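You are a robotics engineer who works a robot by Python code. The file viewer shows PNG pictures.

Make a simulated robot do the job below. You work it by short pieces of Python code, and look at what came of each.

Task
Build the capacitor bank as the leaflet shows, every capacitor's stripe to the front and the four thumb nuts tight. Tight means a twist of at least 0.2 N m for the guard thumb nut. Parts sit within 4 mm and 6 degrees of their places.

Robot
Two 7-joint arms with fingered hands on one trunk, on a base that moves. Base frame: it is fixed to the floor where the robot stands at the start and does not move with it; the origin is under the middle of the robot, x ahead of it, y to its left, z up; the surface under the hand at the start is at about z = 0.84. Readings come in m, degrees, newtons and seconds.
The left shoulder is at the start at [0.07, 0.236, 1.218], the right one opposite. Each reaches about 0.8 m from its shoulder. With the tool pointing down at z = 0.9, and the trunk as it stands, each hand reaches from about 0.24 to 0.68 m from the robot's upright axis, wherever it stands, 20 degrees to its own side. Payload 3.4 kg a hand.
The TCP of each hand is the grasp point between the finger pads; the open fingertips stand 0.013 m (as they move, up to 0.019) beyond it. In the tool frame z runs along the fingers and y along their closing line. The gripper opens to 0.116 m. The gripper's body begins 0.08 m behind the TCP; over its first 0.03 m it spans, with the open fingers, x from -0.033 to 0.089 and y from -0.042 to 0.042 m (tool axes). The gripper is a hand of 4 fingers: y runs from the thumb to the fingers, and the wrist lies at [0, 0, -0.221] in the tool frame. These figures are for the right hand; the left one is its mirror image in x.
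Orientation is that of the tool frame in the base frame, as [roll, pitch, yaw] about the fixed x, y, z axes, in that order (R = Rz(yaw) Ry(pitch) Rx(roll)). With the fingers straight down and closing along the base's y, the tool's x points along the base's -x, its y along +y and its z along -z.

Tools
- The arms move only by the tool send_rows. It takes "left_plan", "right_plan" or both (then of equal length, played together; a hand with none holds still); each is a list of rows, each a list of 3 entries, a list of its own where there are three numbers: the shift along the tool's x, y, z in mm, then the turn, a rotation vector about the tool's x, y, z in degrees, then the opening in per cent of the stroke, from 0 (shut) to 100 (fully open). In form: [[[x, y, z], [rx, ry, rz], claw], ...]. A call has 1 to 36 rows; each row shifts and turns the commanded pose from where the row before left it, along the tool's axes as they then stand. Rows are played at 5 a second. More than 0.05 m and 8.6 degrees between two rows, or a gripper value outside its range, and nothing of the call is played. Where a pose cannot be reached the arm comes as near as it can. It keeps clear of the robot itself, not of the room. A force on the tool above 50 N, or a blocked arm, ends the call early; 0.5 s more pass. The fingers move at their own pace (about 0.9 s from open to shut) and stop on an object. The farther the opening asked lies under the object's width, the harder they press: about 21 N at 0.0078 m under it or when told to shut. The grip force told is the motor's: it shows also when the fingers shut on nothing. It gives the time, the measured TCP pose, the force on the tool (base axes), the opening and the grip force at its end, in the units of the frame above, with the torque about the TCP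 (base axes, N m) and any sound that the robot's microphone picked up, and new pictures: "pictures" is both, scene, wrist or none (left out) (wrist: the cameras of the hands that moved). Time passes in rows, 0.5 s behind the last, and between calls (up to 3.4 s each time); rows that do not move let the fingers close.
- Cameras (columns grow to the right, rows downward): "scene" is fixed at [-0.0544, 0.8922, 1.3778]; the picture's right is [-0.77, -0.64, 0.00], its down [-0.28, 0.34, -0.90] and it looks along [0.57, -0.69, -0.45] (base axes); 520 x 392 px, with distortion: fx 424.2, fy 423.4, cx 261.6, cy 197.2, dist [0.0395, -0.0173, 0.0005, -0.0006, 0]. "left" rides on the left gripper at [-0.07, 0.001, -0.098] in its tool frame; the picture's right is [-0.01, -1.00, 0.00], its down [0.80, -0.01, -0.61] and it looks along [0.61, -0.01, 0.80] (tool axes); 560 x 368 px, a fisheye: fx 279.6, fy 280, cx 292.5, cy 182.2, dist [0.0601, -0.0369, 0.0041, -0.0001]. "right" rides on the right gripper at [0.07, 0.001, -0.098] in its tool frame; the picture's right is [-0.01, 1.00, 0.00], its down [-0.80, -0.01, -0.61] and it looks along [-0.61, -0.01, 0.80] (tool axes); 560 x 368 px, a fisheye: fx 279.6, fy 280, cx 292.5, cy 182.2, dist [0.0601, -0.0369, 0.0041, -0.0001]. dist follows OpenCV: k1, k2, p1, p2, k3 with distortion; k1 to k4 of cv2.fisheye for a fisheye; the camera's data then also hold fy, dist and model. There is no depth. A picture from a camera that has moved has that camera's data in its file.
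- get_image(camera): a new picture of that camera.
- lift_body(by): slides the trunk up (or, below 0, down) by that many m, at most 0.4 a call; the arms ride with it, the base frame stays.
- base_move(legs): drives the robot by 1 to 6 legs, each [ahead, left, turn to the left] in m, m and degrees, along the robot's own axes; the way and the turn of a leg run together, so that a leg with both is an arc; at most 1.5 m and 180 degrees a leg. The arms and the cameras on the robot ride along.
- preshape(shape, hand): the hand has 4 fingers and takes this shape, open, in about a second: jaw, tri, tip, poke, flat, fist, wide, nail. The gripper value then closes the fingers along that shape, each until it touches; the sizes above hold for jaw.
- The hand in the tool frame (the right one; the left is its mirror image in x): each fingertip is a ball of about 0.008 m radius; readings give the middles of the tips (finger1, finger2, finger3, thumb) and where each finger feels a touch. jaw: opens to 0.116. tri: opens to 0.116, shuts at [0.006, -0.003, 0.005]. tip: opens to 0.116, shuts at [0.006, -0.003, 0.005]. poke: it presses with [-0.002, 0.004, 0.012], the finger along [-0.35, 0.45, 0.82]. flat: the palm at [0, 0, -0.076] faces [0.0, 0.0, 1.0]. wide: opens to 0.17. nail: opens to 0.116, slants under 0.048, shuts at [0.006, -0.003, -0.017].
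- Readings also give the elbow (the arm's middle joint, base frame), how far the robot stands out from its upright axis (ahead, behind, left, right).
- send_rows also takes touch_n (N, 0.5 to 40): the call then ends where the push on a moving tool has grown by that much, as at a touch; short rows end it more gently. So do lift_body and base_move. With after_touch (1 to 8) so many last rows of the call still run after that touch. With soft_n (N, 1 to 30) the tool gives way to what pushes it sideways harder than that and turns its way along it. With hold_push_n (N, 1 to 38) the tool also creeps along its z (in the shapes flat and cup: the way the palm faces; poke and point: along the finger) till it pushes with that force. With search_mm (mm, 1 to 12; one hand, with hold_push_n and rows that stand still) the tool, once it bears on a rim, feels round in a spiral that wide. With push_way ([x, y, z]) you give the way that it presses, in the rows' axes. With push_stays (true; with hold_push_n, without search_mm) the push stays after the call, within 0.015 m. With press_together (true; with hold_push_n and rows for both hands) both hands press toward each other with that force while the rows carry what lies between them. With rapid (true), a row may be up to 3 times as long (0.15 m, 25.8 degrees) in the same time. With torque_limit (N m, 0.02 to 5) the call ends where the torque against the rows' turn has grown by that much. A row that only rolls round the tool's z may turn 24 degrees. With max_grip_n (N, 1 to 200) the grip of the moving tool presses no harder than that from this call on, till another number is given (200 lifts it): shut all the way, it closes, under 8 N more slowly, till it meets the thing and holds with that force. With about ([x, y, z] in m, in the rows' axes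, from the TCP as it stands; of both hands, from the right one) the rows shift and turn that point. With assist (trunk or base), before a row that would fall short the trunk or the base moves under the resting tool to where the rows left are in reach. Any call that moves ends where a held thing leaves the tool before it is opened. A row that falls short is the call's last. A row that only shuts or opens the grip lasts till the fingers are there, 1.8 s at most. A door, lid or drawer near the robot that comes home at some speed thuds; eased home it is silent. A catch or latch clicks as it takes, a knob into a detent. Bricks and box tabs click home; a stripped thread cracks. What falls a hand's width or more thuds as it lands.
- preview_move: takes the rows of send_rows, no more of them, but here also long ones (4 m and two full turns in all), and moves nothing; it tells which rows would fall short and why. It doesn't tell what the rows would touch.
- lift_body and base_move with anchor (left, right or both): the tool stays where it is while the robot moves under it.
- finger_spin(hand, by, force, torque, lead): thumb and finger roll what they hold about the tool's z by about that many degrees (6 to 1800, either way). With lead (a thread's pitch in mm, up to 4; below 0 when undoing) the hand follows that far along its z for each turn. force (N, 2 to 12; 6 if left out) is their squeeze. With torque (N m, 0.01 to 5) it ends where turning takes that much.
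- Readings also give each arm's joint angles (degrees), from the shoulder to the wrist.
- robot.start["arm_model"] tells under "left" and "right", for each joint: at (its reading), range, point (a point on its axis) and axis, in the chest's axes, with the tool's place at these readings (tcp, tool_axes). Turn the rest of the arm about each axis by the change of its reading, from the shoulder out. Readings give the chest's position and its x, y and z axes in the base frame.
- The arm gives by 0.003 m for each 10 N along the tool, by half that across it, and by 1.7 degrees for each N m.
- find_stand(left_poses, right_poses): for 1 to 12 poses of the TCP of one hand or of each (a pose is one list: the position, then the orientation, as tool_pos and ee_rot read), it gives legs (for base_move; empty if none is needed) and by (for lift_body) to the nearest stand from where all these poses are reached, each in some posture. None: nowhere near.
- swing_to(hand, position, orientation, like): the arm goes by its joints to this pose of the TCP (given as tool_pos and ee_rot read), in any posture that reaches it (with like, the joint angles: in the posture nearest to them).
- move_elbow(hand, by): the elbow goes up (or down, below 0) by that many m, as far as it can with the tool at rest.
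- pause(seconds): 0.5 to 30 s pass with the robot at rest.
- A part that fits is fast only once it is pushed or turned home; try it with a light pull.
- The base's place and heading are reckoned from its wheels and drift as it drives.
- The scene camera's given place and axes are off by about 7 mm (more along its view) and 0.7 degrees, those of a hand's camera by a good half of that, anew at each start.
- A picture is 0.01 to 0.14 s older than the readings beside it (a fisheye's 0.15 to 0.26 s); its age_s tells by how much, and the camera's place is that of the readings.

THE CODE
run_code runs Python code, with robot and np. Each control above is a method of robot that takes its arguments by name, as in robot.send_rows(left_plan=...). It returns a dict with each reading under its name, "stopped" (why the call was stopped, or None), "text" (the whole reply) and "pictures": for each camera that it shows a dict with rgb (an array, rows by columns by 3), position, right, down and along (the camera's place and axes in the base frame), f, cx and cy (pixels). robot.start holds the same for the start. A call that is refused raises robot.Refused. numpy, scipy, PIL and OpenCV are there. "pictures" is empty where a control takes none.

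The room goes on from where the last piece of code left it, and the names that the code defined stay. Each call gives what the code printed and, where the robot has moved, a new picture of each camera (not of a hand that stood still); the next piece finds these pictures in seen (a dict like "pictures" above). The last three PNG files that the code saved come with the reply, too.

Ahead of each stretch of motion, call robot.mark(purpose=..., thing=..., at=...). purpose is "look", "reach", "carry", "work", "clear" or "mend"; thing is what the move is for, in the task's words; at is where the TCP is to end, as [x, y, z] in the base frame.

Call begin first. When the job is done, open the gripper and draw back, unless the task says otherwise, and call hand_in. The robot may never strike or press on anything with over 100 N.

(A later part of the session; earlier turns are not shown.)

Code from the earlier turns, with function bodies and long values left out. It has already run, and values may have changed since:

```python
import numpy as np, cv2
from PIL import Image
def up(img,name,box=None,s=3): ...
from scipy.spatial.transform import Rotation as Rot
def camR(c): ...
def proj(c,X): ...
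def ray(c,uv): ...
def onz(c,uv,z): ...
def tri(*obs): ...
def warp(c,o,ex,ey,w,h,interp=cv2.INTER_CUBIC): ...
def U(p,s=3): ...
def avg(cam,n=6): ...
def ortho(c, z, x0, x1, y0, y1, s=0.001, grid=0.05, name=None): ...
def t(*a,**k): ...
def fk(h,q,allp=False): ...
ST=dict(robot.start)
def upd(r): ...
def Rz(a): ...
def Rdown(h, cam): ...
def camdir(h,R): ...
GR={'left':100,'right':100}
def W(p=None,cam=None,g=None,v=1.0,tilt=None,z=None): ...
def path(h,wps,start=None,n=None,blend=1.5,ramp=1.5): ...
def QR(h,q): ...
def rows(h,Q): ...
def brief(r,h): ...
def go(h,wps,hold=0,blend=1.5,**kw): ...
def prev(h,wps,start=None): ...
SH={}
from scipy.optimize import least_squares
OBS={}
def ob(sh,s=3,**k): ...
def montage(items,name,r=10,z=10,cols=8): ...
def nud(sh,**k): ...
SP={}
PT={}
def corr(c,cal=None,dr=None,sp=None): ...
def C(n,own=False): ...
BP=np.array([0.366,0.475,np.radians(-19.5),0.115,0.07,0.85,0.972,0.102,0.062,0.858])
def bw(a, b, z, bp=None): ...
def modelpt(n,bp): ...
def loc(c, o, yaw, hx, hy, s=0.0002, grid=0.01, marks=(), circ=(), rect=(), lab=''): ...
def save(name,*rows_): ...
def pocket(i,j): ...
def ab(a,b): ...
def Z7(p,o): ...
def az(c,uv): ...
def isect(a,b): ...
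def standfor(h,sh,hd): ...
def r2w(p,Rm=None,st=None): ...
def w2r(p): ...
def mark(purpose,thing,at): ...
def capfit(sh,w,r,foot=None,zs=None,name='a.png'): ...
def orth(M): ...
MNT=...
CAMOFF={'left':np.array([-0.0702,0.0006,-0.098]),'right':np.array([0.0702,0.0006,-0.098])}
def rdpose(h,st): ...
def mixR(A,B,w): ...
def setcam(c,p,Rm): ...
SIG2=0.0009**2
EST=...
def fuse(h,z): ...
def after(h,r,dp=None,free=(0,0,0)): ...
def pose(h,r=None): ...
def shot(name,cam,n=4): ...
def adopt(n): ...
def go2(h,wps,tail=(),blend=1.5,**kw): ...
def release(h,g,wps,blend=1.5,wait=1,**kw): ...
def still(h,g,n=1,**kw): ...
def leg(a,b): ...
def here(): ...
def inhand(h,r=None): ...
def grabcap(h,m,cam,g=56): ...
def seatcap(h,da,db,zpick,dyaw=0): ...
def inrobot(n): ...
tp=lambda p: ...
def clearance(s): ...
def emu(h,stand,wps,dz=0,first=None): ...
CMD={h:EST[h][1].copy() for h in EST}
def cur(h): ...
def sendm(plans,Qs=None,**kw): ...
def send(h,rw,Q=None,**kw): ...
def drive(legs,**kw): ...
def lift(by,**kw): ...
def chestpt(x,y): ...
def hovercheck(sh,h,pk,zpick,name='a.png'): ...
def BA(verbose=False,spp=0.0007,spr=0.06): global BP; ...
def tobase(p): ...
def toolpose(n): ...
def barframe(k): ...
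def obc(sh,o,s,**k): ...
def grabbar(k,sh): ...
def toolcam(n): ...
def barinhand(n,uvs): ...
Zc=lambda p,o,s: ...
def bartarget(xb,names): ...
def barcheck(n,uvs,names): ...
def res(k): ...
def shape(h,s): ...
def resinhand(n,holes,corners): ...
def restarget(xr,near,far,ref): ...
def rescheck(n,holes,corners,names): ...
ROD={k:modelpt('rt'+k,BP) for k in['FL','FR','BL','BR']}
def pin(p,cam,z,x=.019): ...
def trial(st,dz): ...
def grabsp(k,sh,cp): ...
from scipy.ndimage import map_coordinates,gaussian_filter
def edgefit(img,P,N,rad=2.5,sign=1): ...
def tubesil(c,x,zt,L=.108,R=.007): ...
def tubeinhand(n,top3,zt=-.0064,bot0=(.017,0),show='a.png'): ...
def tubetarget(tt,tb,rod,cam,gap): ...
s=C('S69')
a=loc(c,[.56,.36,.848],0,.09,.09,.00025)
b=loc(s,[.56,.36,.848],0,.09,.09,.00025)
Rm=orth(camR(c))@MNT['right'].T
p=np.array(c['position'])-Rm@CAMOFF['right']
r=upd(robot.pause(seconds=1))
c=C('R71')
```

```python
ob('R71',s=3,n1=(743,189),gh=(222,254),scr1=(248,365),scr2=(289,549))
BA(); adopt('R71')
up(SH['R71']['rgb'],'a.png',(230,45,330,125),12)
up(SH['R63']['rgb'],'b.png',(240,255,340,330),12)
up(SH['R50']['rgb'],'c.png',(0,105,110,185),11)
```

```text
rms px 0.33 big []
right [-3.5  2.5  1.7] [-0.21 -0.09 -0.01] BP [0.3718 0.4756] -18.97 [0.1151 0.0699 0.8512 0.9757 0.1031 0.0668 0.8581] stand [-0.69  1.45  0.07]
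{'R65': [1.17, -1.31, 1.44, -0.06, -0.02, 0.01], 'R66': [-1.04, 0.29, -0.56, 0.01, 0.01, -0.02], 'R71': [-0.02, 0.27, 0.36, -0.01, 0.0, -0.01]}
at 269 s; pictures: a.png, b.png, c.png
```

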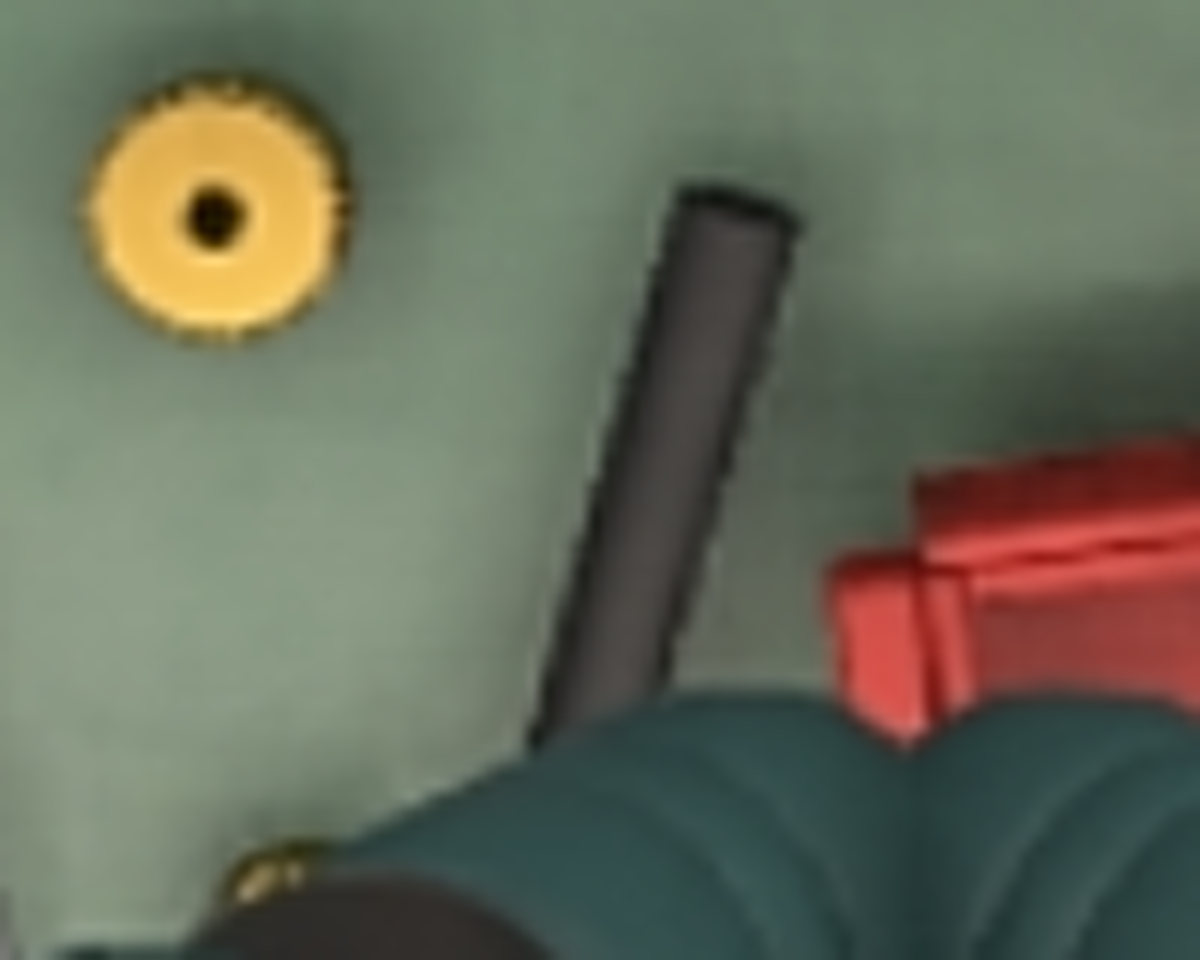

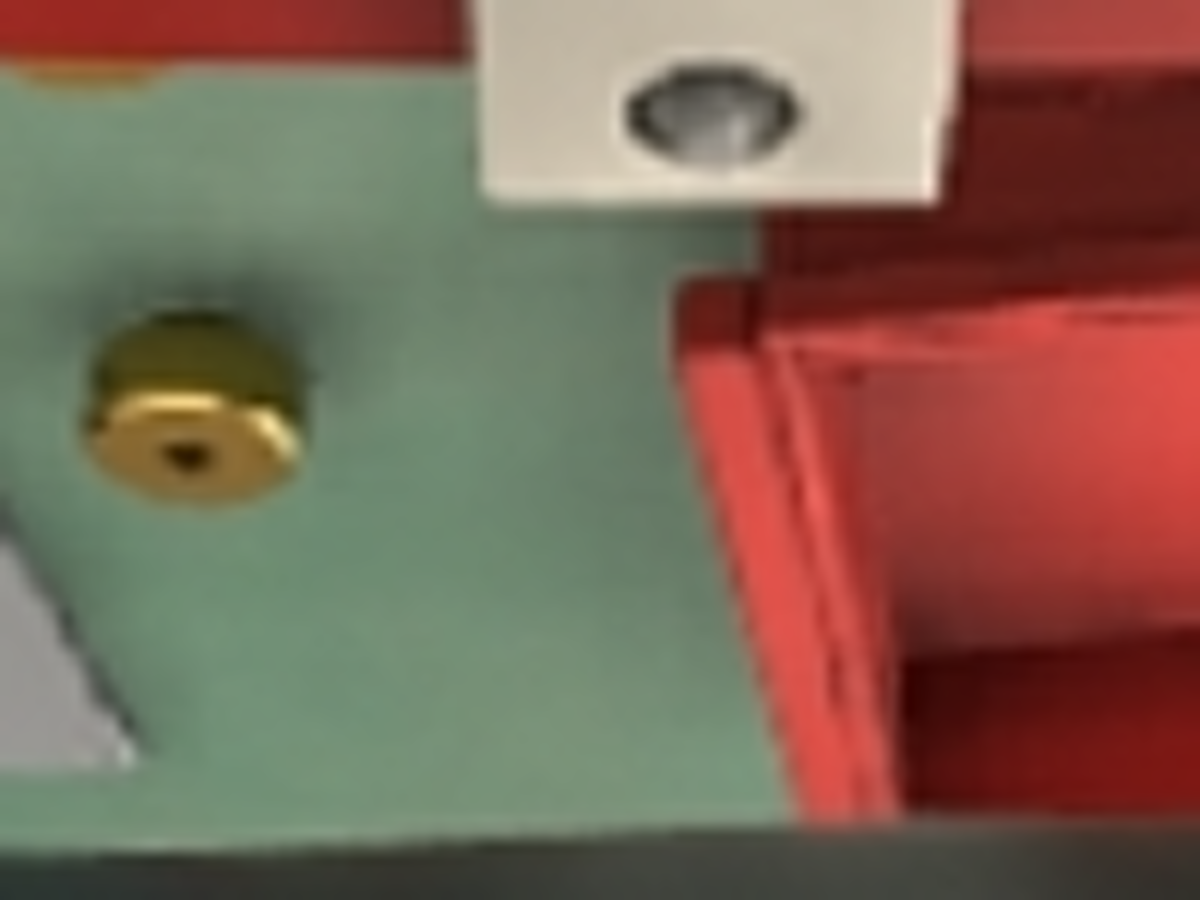

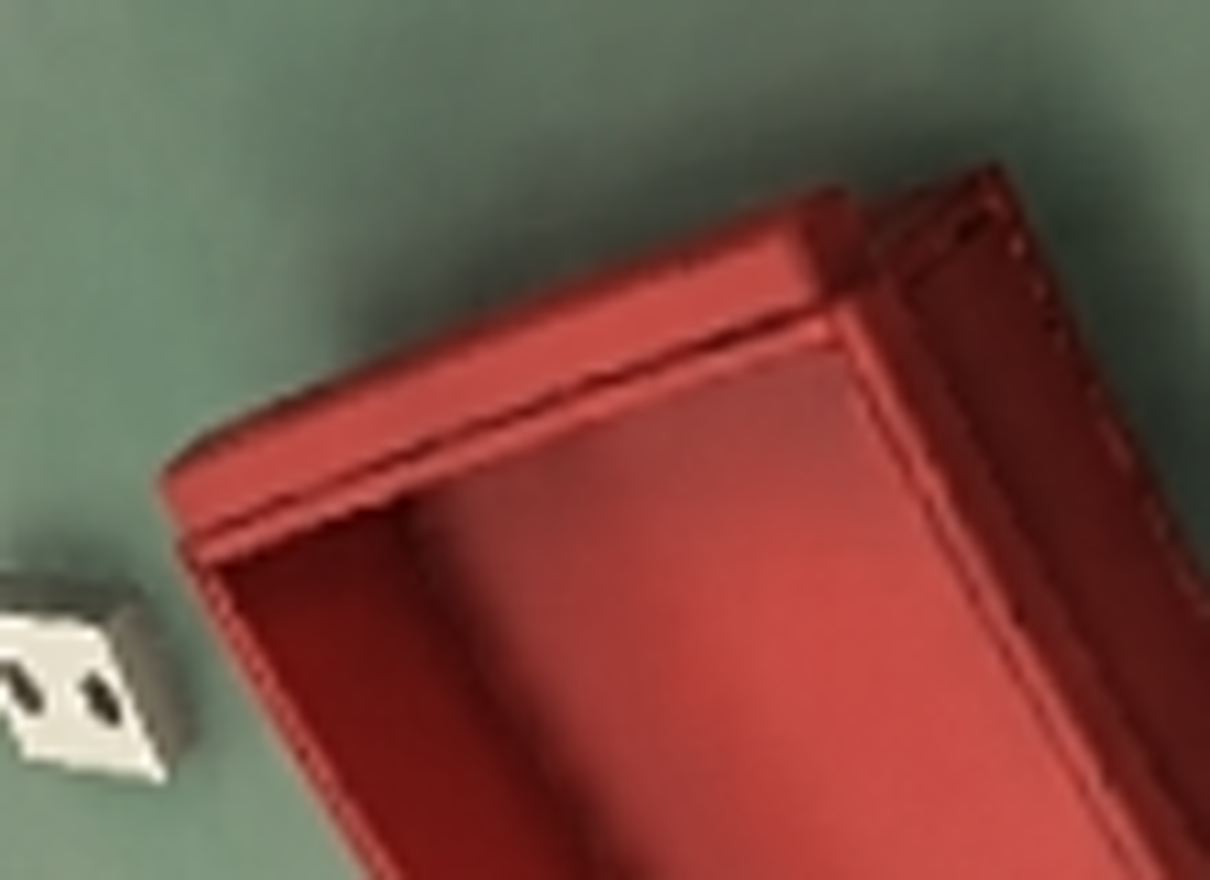

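```python
cc=lambda o,s,uv:(np.array(uv)+.5)/s-.5+np.array(o)
c71,c63,c50,s71=C('R71',1),C('R63',1),C('R50',1),C('S71')
lip=tri((c71,cc((230,45),12,(829,580))),(c63,cc((240,255),12,(680,348))),(c50,cc((0,105),11,(790,228))),(s71,cc((170,210),14,(305,520)))); print('lip',lip)
wall=tri((c71,cc((230,45),12,(920,562))),(c63,cc((240,255),12,(758,335))),(c50,cc((0,105),11,(835,300)))); print('wall top',wall)
foot=tri((c71,cc((230,45),12,(915,473))),(c50,cc((0,105),11,(998,163)))); print('foot',foot)
zt=lip[0][2]
far=onz(c50,cc((0,105),11,(160,482)),zt); print('lip far',far)
left=onz(c71,U((1290,240)),zt); print('left',left)
A=onz(c71,cc((230,45),12,(740,207)),.847); A2=onz(c71,cc((230,45),12,(607,700)),.847); u=(A2-A)/np.linalg.norm(A2-A); n=np.array([-u[1],u[0],0])
print('A',A,'dir',np.degrees(np.arctan2(u[1],u[0])),'B',A+.108*u, 'scene B',onz(s71,cc((170,210),14,(374,410)),.847))
un=lambda p:(np.array([(p-A)@u,(p-A)@n,p[2]-.840])*1000).round(1)
for k,p in dict(lip=lip[0],wall=wall[0],foot=foot[0],far=far,left=left,n1=PT['n1'],n2=PT['n2'],rodBR=modelpt('rtBR',BP),rodBL=modelpt('rtBL',BP),redmid=PT['P2r'],red3=PT['P3r']).items(): print(k,un(p))
print(tobase(A))
```

```text
lip (array([0.5609, 0.4088, 0.8747]), [[0.5, 0.4], [-0.1, 0.5], [0.0, 0.2], [0.4, 0.4]])
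wall top (array([0.5618, 0.4177, 0.8737]), [[-0.0, 0.1], [0.0, 0.1], [0.2, -0.1]])
foot (array([0.5627, 0.4182, 0.8416]), [[-0.1, 0.1], [0.1, 0.1]])
lip far [0.69590141 0.38347538 0.8747    ]
left [0.59113562 0.57490483 0.8747    ]
A [0.52646179 0.41066517 0.847     ] dir -34.40983590670981 B [0.61556357 0.34963344 0.847     ] scene B [0.61241799 0.35248006 0.847     ]
lip [29.5 17.9 34.7]
wall [25.2 25.8 33.7]
foot [25.6 26.7  1.6]
far [155.2  73.3  34.7]
left [-39.5 172.   34.7]
n1 [ 12.1 -52.7  15.7]
n2 [ 98.4 -25.6  15.8]
rodBR [ -66.2 -126.2  135.7]
rodBL [-127.5   95.8  135.7]
redmid [-119.5  -22.5  115.7]
red3 [-101.8  -89.6  115.8]
[167.3 -11.1 847. ]
at 269 s; pictures: none, as the robot has not moved
```

```python
from scipy.spatial.transform import Slerp
TA,Tu,Tn=A.copy(),u.copy(),n.copy()
def Rlean(th,ph,h='right'):  # camera toward th, then the fingers swing toward th by ph
    return Rot.from_rotvec(ph*np.array([np.sin(np.radians(th)),-np.cos(np.radians(th)),0]),degrees=True).as_matrix()@Rdown(h,th)
def gpose(h): return r2w(EST[h][0],CMD[h])
def gpath(h,keys,blend=1.5,start=None,vr=8.0):
    p0,R0=gpose(h) if start is None else start
    P=[p0];Rs=[R0];G=[GR[h]];T=[0.]
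    for k in keys:
        p,Rm=np.array(k[0],float),k[1]; g=k[2] if len(k)>2 and k[2] is not None else G[-1]; v=k[3] if len(k)>3 else 1
        T.append(T[-1]+max(np.linalg.norm(p-P[-1])/(.046*v),np.degrees(Rot.from_matrix(Rs[-1].T@Rm).magnitude())/vr,.02)); P.append(p);Rs.append(Rm);G.append(g)
    dt=.02; tt=np.arange(-blend,T[-1]+blend+dt,dt); tc=np.clip(tt,0,T[-1]); q=Slerp(T,Rot.from_matrix(Rs))(tc).as_quat()
    for i in range(1,len(q)):
        if q[i]@q[i-1]<0: q[i]=-q[i]
    D=np.c_[np.stack([np.interp(tc,T,np.array(P)[:,i]) for i in range(3)],1),q,np.interp(tc,T,G)]
    m=max(1,int(blend/dt)); ker=np.ones(m)/m; D0=D.copy()
    D=np.stack([np.convolve(np.r_[[D[0,i]]*m,D[:,i],[D[-1,i]]*m],ker,'same')[m:-m] for i in range(8)],1)
    t0,t1=-blend/2-dt,T[-1]+blend/2+dt; ts=np.linspace(t0,t1,int(np.ceil(t1-t0))+1)
    Q=np.stack([np.interp(ts,tt,D[:,i]) for i in range(8)],1); Q[0]=D0[0]; Q[-1]=D0[-1]; return Q
def grows(Q):
    out=[]
    for a,b in zip(Q[:-1],Q[1:]):
        Ra,Rb=Rot.from_quat(a[3:7]),Rot.from_quat(b[3:7])
        out.append([(Ra.inv().apply(b[:3]-a[:3])*1000).round(3).tolist(),(Ra.inv()*Rb).as_rotvec(degrees=True).round(3).tolist(),float(np.clip(round(b[7],1),0,100))])
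    return out
def gprev(h,keys,dz=0):
    keys=[(np.array(k[0])-[0,0,dz],*k[1:]) for k in keys]
    Q=gpath(h,keys); Q=Q[np.unique(np.linspace(0,len(Q)-1,min(37,len(Q))).round().astype(int))]
    r=robot.preview_move(**{h+'_plan':grows(Q)}); print(len(Q)-1,'rows:',r['text'].split('\n'+h+' fingertips')[0]); return r
def ggo(h,keys,blend=1.5,tail=(),vr=8.0,**kw):
    Q=gpath(h,keys,blend,vr=vr); rw=grows(Q)+[[[0,0,0],[0,0,0],float(g)] for g in tail]; assert len(rw)<=36,len(rw); return send(h,rw,None,**kw)
PR=np.array([-.019,0,.0045])
def at(pt,Rm,off=PR): return np.array(pt)-Rm@off
P0=TA+.006*Tu; P0[2]=.850
for dz in(0,-.1,-.15):
  for th in(141,151,161):
    R0=Rlean(145.6,0); R1=Rlean(135,45); R2=Rlean(th,90); rod=ROD['BR']
    print(dz,th,end=' ')
    gprev('right',[(at(P0+[0,0,.1],R0),R0),(at(P0,R0),R0),(at([.52,.41,.93],R1),R1),(at([.49,.38,1.0],R2),R2),(at([*rod[:2],1.09],R2),R2),(at([*rod[:2],.953],R2),R2)],dz)
```

```text
0 141 25 rows: right hand would fall short: row 15, 16, 17 (row 15: the arm is stretched; short by 0.005 m and 3.0 degrees; another posture of the arm reaches the last pose; with assist the robot looks for a place from which the rows are in reach)
0 151 25 rows: right hand would fall short: row 14, 15, 16, 17, 18 (row 14: the arm is stretched; short by 0.003 m and 2.0 degrees; the last pose is in reach with the trunk moved by -0.1 m; with assist the robot looks for a place from which the rows are in reach)
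0 161 26 rows: right hand would fall short: row 14, 15, 16, 17, 18, 19 (row 14: the arm is stretched; short by 0.003 m and 2.0 degrees; the last pose is in reach with the trunk moved by -0.15 m; with assist the robot looks for a place from which the rows are in reach)
-0.1 141 23 rows: every row is in reach
-0.1 151 24 rows: right hand would fall short: row 15, 16, 17 (row 15: joint 6 at its end (1 is at the shoulder); short by 0.003 m and 2.0 degrees; another posture of the arm reaches the last pose; with assist the robot looks for a place from which the rows are in reach)
-0.1 161 24 rows: right hand would fall short: row 15, 16, 17 (row 15: joint 6 at its end (1 is at the shoulder); short by 0.011 m and 8.0 degrees; the last pose is in reach with the trunk moved by -0.05 m; with assist the robot looks for a place from which the rows are in reach)
-0.15 141 23 rows: every row is in reach
-0.15 151 24 rows: right hand would fall short: row 16, 17 (row 16: joint 5, 6 at its end (1 is at the shoulder); short by 0.005 m and 4.0 degrees; another posture of the arm reaches the last pose; with assist the robot looks for a place from which the rows are in reach)
-0.15 161 24 rows: right hand would fall short: row 15, 16, 17 (row 15: joint 6 at its end (1 is at the shoulder); short by 0.01 m and 6.0 degrees; another posture of the arm reaches the last pose; with assist the robot looks for a place from which the rows are in reach)
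at 269 s; pictures: scene
```

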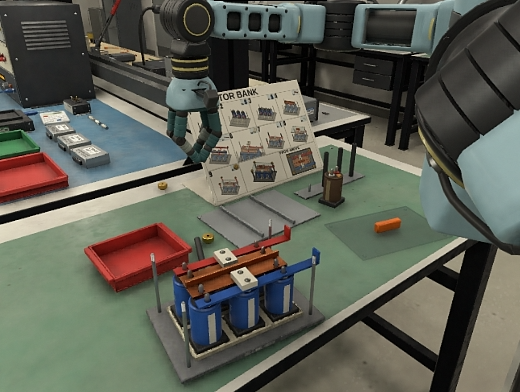

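```python
def tospacer(k,cp,via):
    mark('reach','spacer',pin(PT[k],cp,.945))
    return go2('right',via+[W(pin(PT[k],cp,.995),cp,26,v=.9),W(z=.945,v=.35)],max_grip_n=5)
r=tospacer('sp2',161,[W([.55,.15,1.06],161,26)])
shot('R72','right'); up(SH['R72']['rgb'],'a.png')
def topfit(n,zt=None,guess=(.019,0),show='b.png'):
    c=toolcam(n); img=SH[n]['rgb'].astype(float).mean(2)/255
    if zt is None: zt=toolpose(n)[0][2]-.9508
    best=None; a=np.linspace(0,2*np.pi,40,endpoint=False); cs=np.c_[np.cos(a),np.sin(a),0*a]
    def val(t,r): uv=proj(c,t+r*cs); return map_coordinates(img,[uv[:,1],uv[:,0]],order=1)
    for dx in np.arange(-.006,.0061,.0004):
        for dy in np.arange(-.006,.0061,.0004):
            t=np.array([guess[0]+dx,guess[1]+dy,zt]); ring=val(t,.0052); inn=np.r_[val(t,.003),val(t,.0015)]
            s=np.percentile(ring,25)-inn.mean()-2*np.maximum(ring-.36,0).mean()-inn.mean()
            if best is None or s>best[0]: best=(s,t)
    t=best[1].copy()
    for it in range(3):
        uv=proj(c,t+.0038*cs); N=proj(c,t+.004*cs)-uv; N/=np.linalg.norm(N,axis=1)[:,None]; o,g=edgefit(img,uv,N,2.); tgt=uv+o[:,None]*N
        s=least_squares(lambda y:((proj(c,np.r_[y[:2],zt]+y[2]*cs)-tgt)*N).sum(1),[*t[:2],.0038],x_scale=.001,loss='soft_l1',f_scale=.2); t[:2]=s.x[:2]
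    print('top in tool',(t*1000).round(2),'bore r',round(s.x[2]*1000,2))
    if show:
        x0,y0,S=275,105,12; im=cv2.resize(np.clip(SH[n]['rgb'][y0:y0+65,x0:x0+60]*1.7,0,255).astype(np.uint8),None,fx=S,fy=S,interpolation=cv2.INTER_CUBIC)
        for q in np.vstack([proj(c,t+.007*cs),proj(c,t+s.x[2]*cs)]): cv2.circle(im,tuple(int(round(v)) for v in (q-[x0,y0]+.5)*S-.5),1,(255,0,255),-1)
        Image.fromarray(im).save(show)
    return t
t=topfit('R72'); _=topfit('R66',-.0064,show=None); _=topfit('R67',-.0064,show=None)
```

```text
right t 272.8 stop None pos [ 0.5697 -0.1004  0.9448] cam 161.0 tilt [ 0.08 -0.03] F [-0.3, 0.3, 0.1] T [-0.02, -0.04, -0.01] w 0.0288 gf 0.0 q [67.5, 75.9, -92.2, 61.5, 97.2, -66.1, -70.6]
    right joints allow a turn about the tool's z of: [240.0, -100.0]
top in tool [20.67  2.06 -6.45] bore r 3.66
top in tool [15.1   2.37 -6.4 ] bore r 3.64
top in tool [14.4   2.51 -6.4 ] bore r 3.68
at 273 s; pictures: scene, right, a.png, b.png
```

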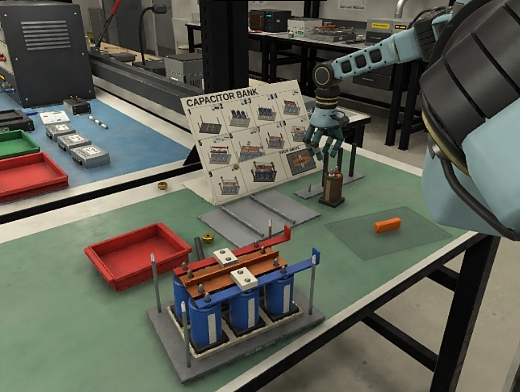

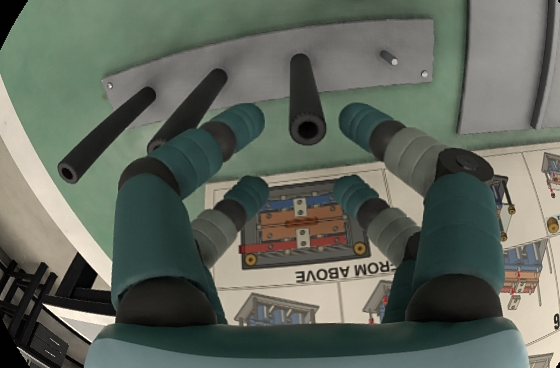

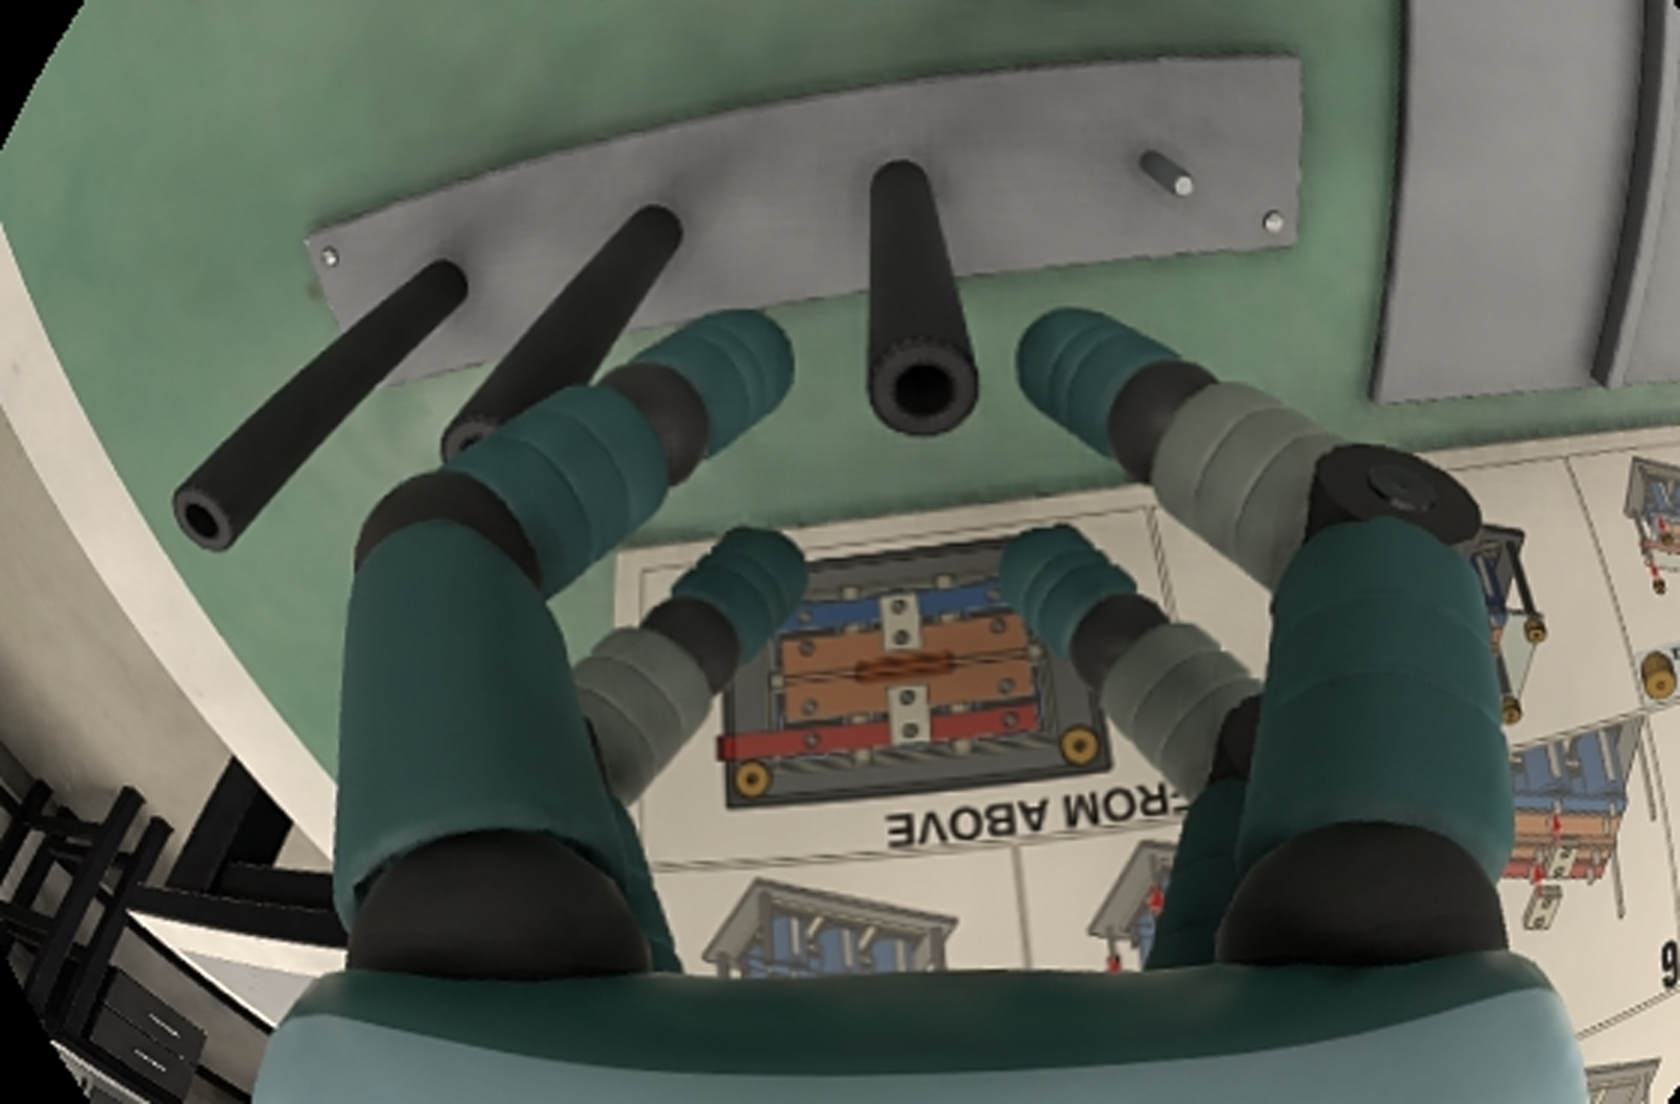

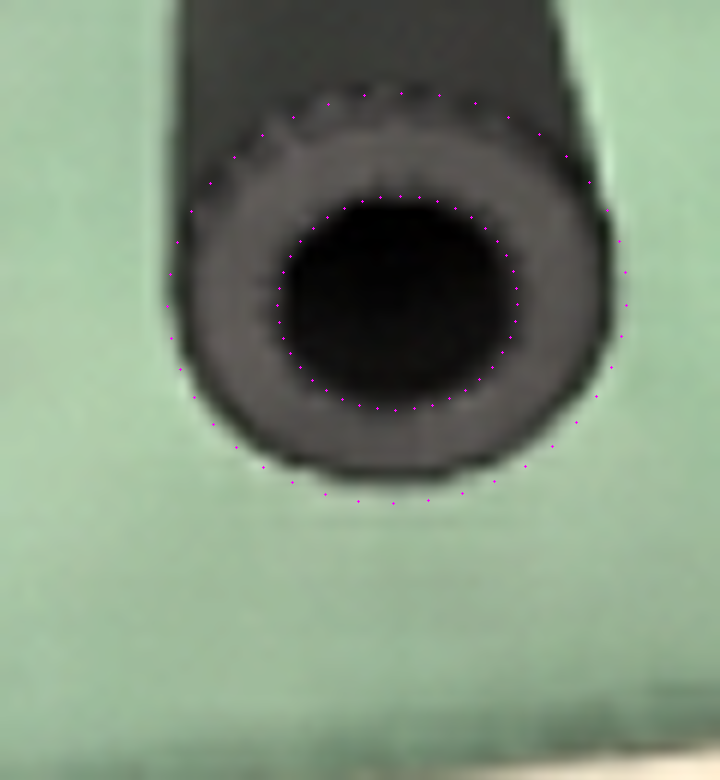

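```python
ob('R72',s=3,sp2=(923,385),sp4=(201,517),scr2=(1273,221),scr3=(330,257))
BA(); adopt('R72'); p,Rm=toolpose('R72'); o=Rm.T@(PT['sp2']-p); print('in tool',(o*1000).round(2))
def nudge_close(o,g0=26,F=5):
    d=[(o[0]-.019)*1000,o[1]*1000,0]; print('nudge',np.round(d,2))
    return send('right',[[d,[0,0,0],20.],[[0,0,0],[0,0,0],18.],[[0,0,0],[0,0,0],18.]]+[[[0,0,0],[0,0,0],0.]]*3,max_grip_n=F)
assert np.abs(o[:2]-[.019,0]).max()<.004
r=nudge_close(o); print(r['right_fingertips'])
shot('R73','right'); t=topfit('R73',o[2]); up(SH['R73']['rgb'],'a.png')
```

```text
rms px 0.33 big []
right [-3.5  2.5  1.7] [-0.2  -0.09 -0.01] BP [0.3718 0.4755] -18.98 [0.1151 0.0699 0.8513 0.9757 0.1031 0.0668 0.8581] stand [-0.53  1.05  0.08]
{'R66': [-1.28, 0.65, -0.54, 0.02, -0.0, -0.03], 'R71': [-0.1, 0.41, 0.31, -0.0, 0.0, -0.01], 'R72': [0.68, -1.08, 0.49, -0.05, 0.02, 0.01]}
in tool [21.2   1.96 -6.03]
nudge [2.2  1.96 0.  ]
right t 275.1 stop None pos [ 0.5696 -0.0996  0.9448] cam 161.0 tilt [ 0.14 -0.05] F [-0.3, -0.3, 0.3] T [0.02, -0.03, -0.01] w 0.007 gf 5.0 q [67.5, 76.3, -92.3, 62.6, 97.0, -66.0, -69.8]
    right_mean force: [-0.05, 0.16, -0.01] | right_touch: [[0.0194, 0.0069, 0.0049], -, -, [0.0176, -0.0065, 0.0045]] | right joints allow a turn about the tool's z of: [240.0, -100.0]
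[[0.0188, 0.0138, 0.0044], [-0.0195, 0.0073, 0.0041], [-0.0194, -0.0058, 0.0041], [0.0185, -0.0118, 0.0038]]
top in tool [17.17  0.97 -6.03] bore r 3.8
at 275 s; pictures: scene, right, b.png, a.png
```

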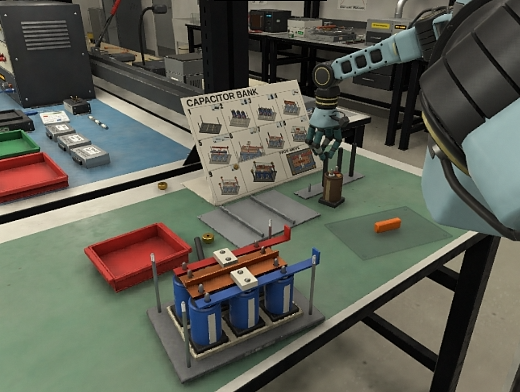

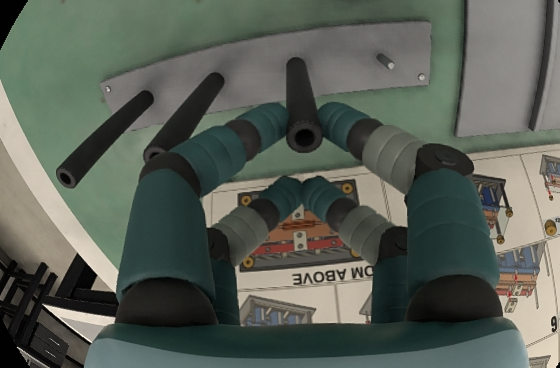

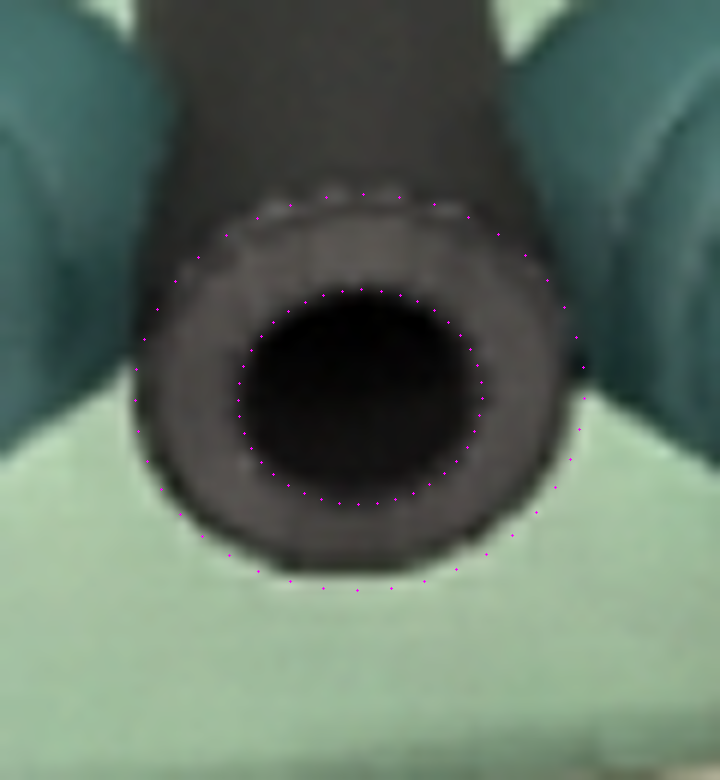

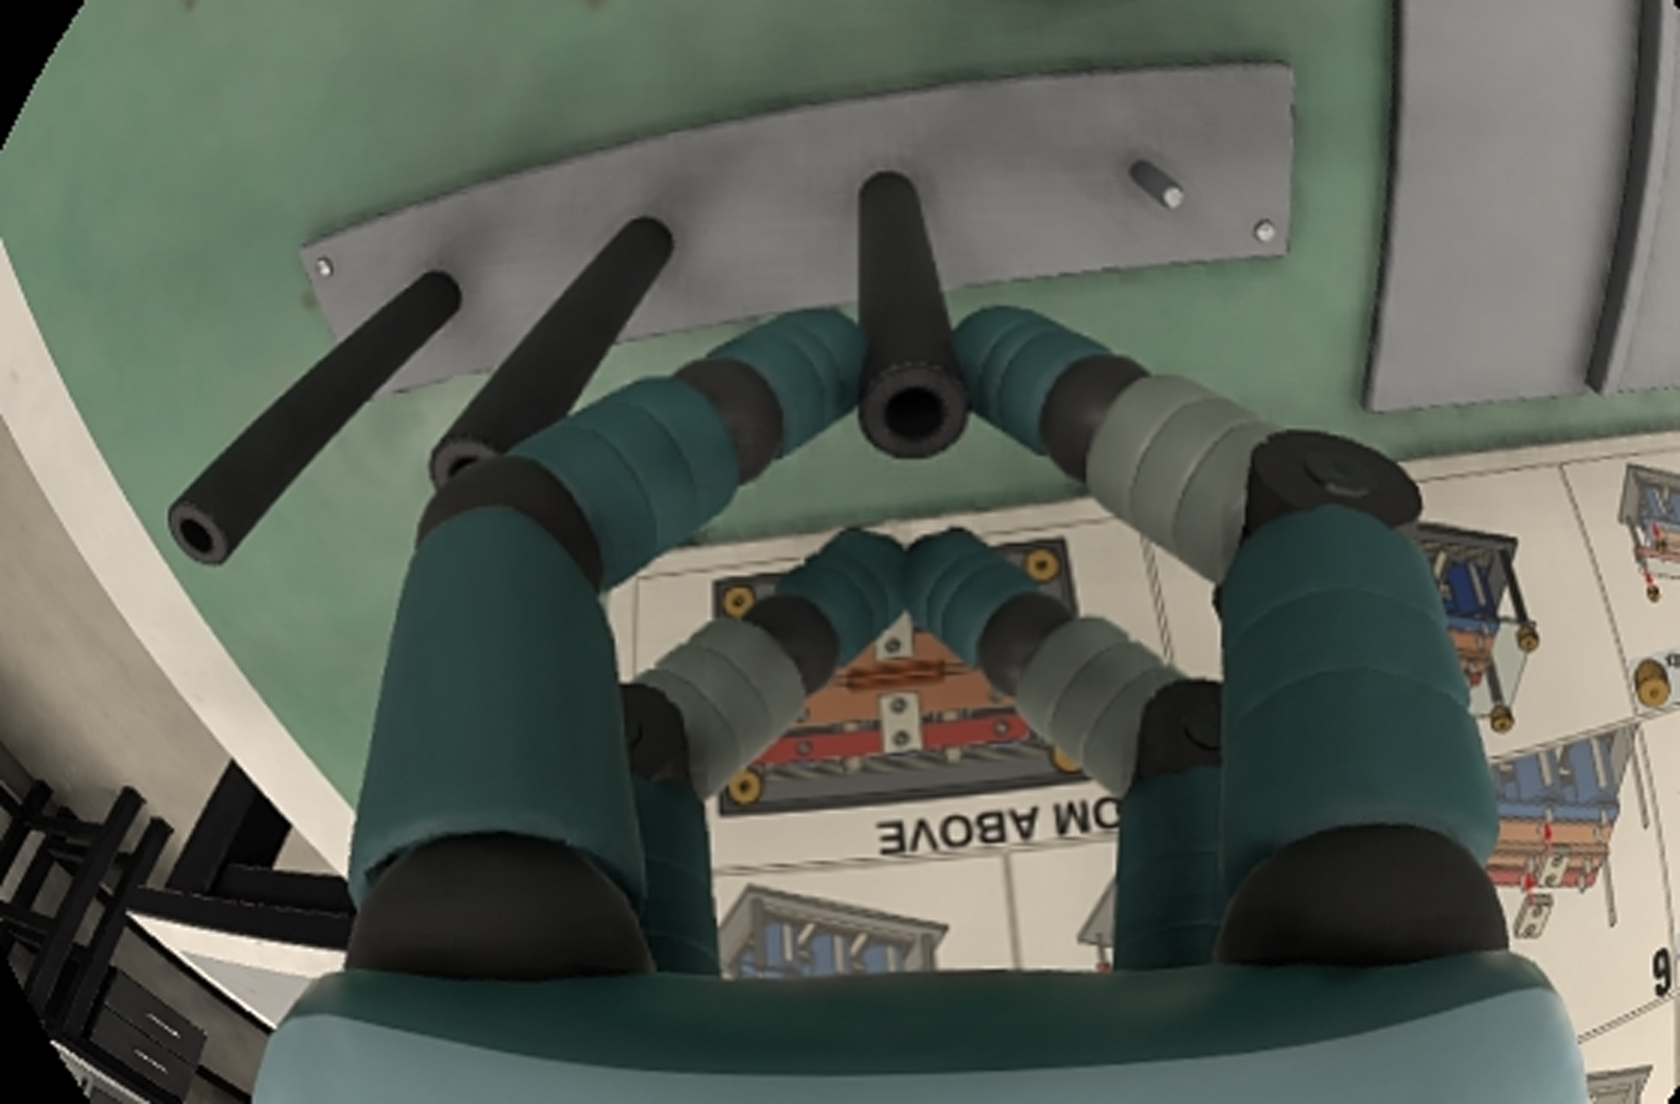

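```python
zt=o[2]
tubeinhand('R73',(913,409),zt,show=None)
r=upd(robot.pause(seconds=3)); brief(r,'right'); print(r['right_fingertips'])
shot('R74','right'); t=topfit('R74',zt); tubeinhand('R74',(913,409),zt,show=None)
```

```text
tube top [17.9  0.8 -6. ] bottom [17.2 -1.5] edge bias px -0.04 rms 0.13
right t 278.1 stop None pos [ 0.5696 -0.0996  0.9447] cam 161.0 tilt [ 0.14 -0.05] F [0.0, 0.2, -0.4] T [0.0, 0.02, -0.02] w 0.007 gf 5.3 q [67.5, 76.3, -92.3, 62.6, 97.0, -66.0, -69.8]
    right_mean force: [0.09, 0.11, -0.02] | right_touch: [[0.0184, 0.0069, 0.0054], -, -, [0.0185, -0.0053, 0.004]]
[[0.0188, 0.0138, 0.0044], [-0.0195, 0.0073, 0.0041], [-0.0194, -0.0058, 0.0041], [0.0185, -0.0118, 0.0038]]
top in tool [17.18  0.86 -6.03] bore r 3.75
tube top [17.9  0.8 -6. ] bottom [17.2 -1.5] edge bias px -0.07 rms 0.13
at 278 s; pictures: scene, b.png
```

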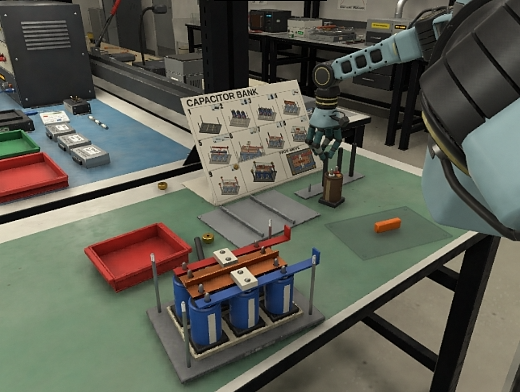

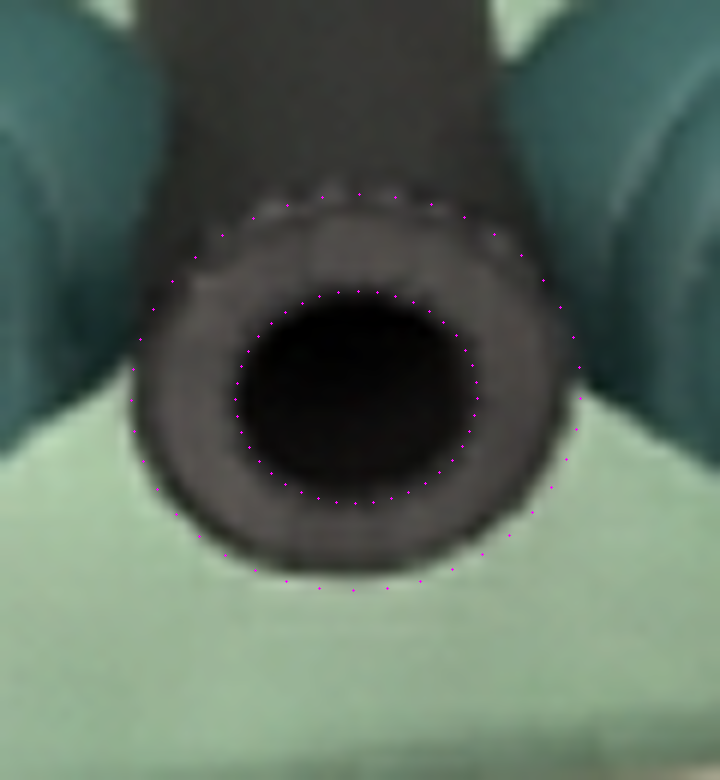

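```python
def tube(n,zt,guess=(.0185,0),show='b.png'):
    t=topfit(n,zt,guess,show=None)+[.0003,0,0]; uv=proj(toolcam(n),t)*3+1
    tt,tb=tubeinhand(n,tuple(uv),zt,bot0=(t[0],-.001),show=show); return t,tb+[.0007,0,0]
tt,tb=tube('R74',zt,show=None)
p,tl=tubetarget(tt,tb,'BL',161,.008); print(p,tl)
mark('carry','spacer',[p[0],p[1],.953])
wps=[W(z=.96,v=.25),W(z=1.0,v=.6),W([.565,-.06,1.08],v=.8),W([.53,.30,1.11],v=.85),W([p[0],p[1],1.105],161,tilt=tl,v=.75),W(z=p[2],v=.3)]
r=go2('right',wps,blend=2); print(r['right_elbow'],r['right_fingertips'])
shot('R75','right'); shot('S75','scene'); up(SH['R75']['rgb'],'a.png'); up(SH['S75']['rgb'],'c.png',(115,170,195,280),10)
```

```text
top in tool [17.18  0.86 -6.03] bore r 3.75
tube top [17.5  0.9 -6. ] bottom [17.2 -1.5] edge bias px -0.03 rms 0.12
[0.49170542 0.55529739 1.08572845] [ 1.12836623 -0.6027343 ]
right t 284.8 stop None pos [0.4918 0.5554 1.085 ] cam 161.0 tilt [ 1.11 -0.6 ] F [1.0, -0.7, -0.8] T [-0.02, 0.0, 0.02] w 0.0072 gf 5.0 q [85.0, -2.7, -84.9, 56.2, 82.5, -90.4, 4.0]
    right_touch: [[0.0191, 0.0062, 0.0036], -, -, [0.018, -0.0068, 0.0039]] | right joints allow a turn about the tool's z of: [170.0, -170.0]
[0.3806, 0.2643, 1.3026] [[0.0188, 0.0124, 0.0036], [-0.0195, 0.0073, 0.0041], [-0.0194, -0.0058, 0.0041], [0.0185, -0.0129, 0.0044]]
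at 285 s; pictures: scene, right, a.png, c.png
```

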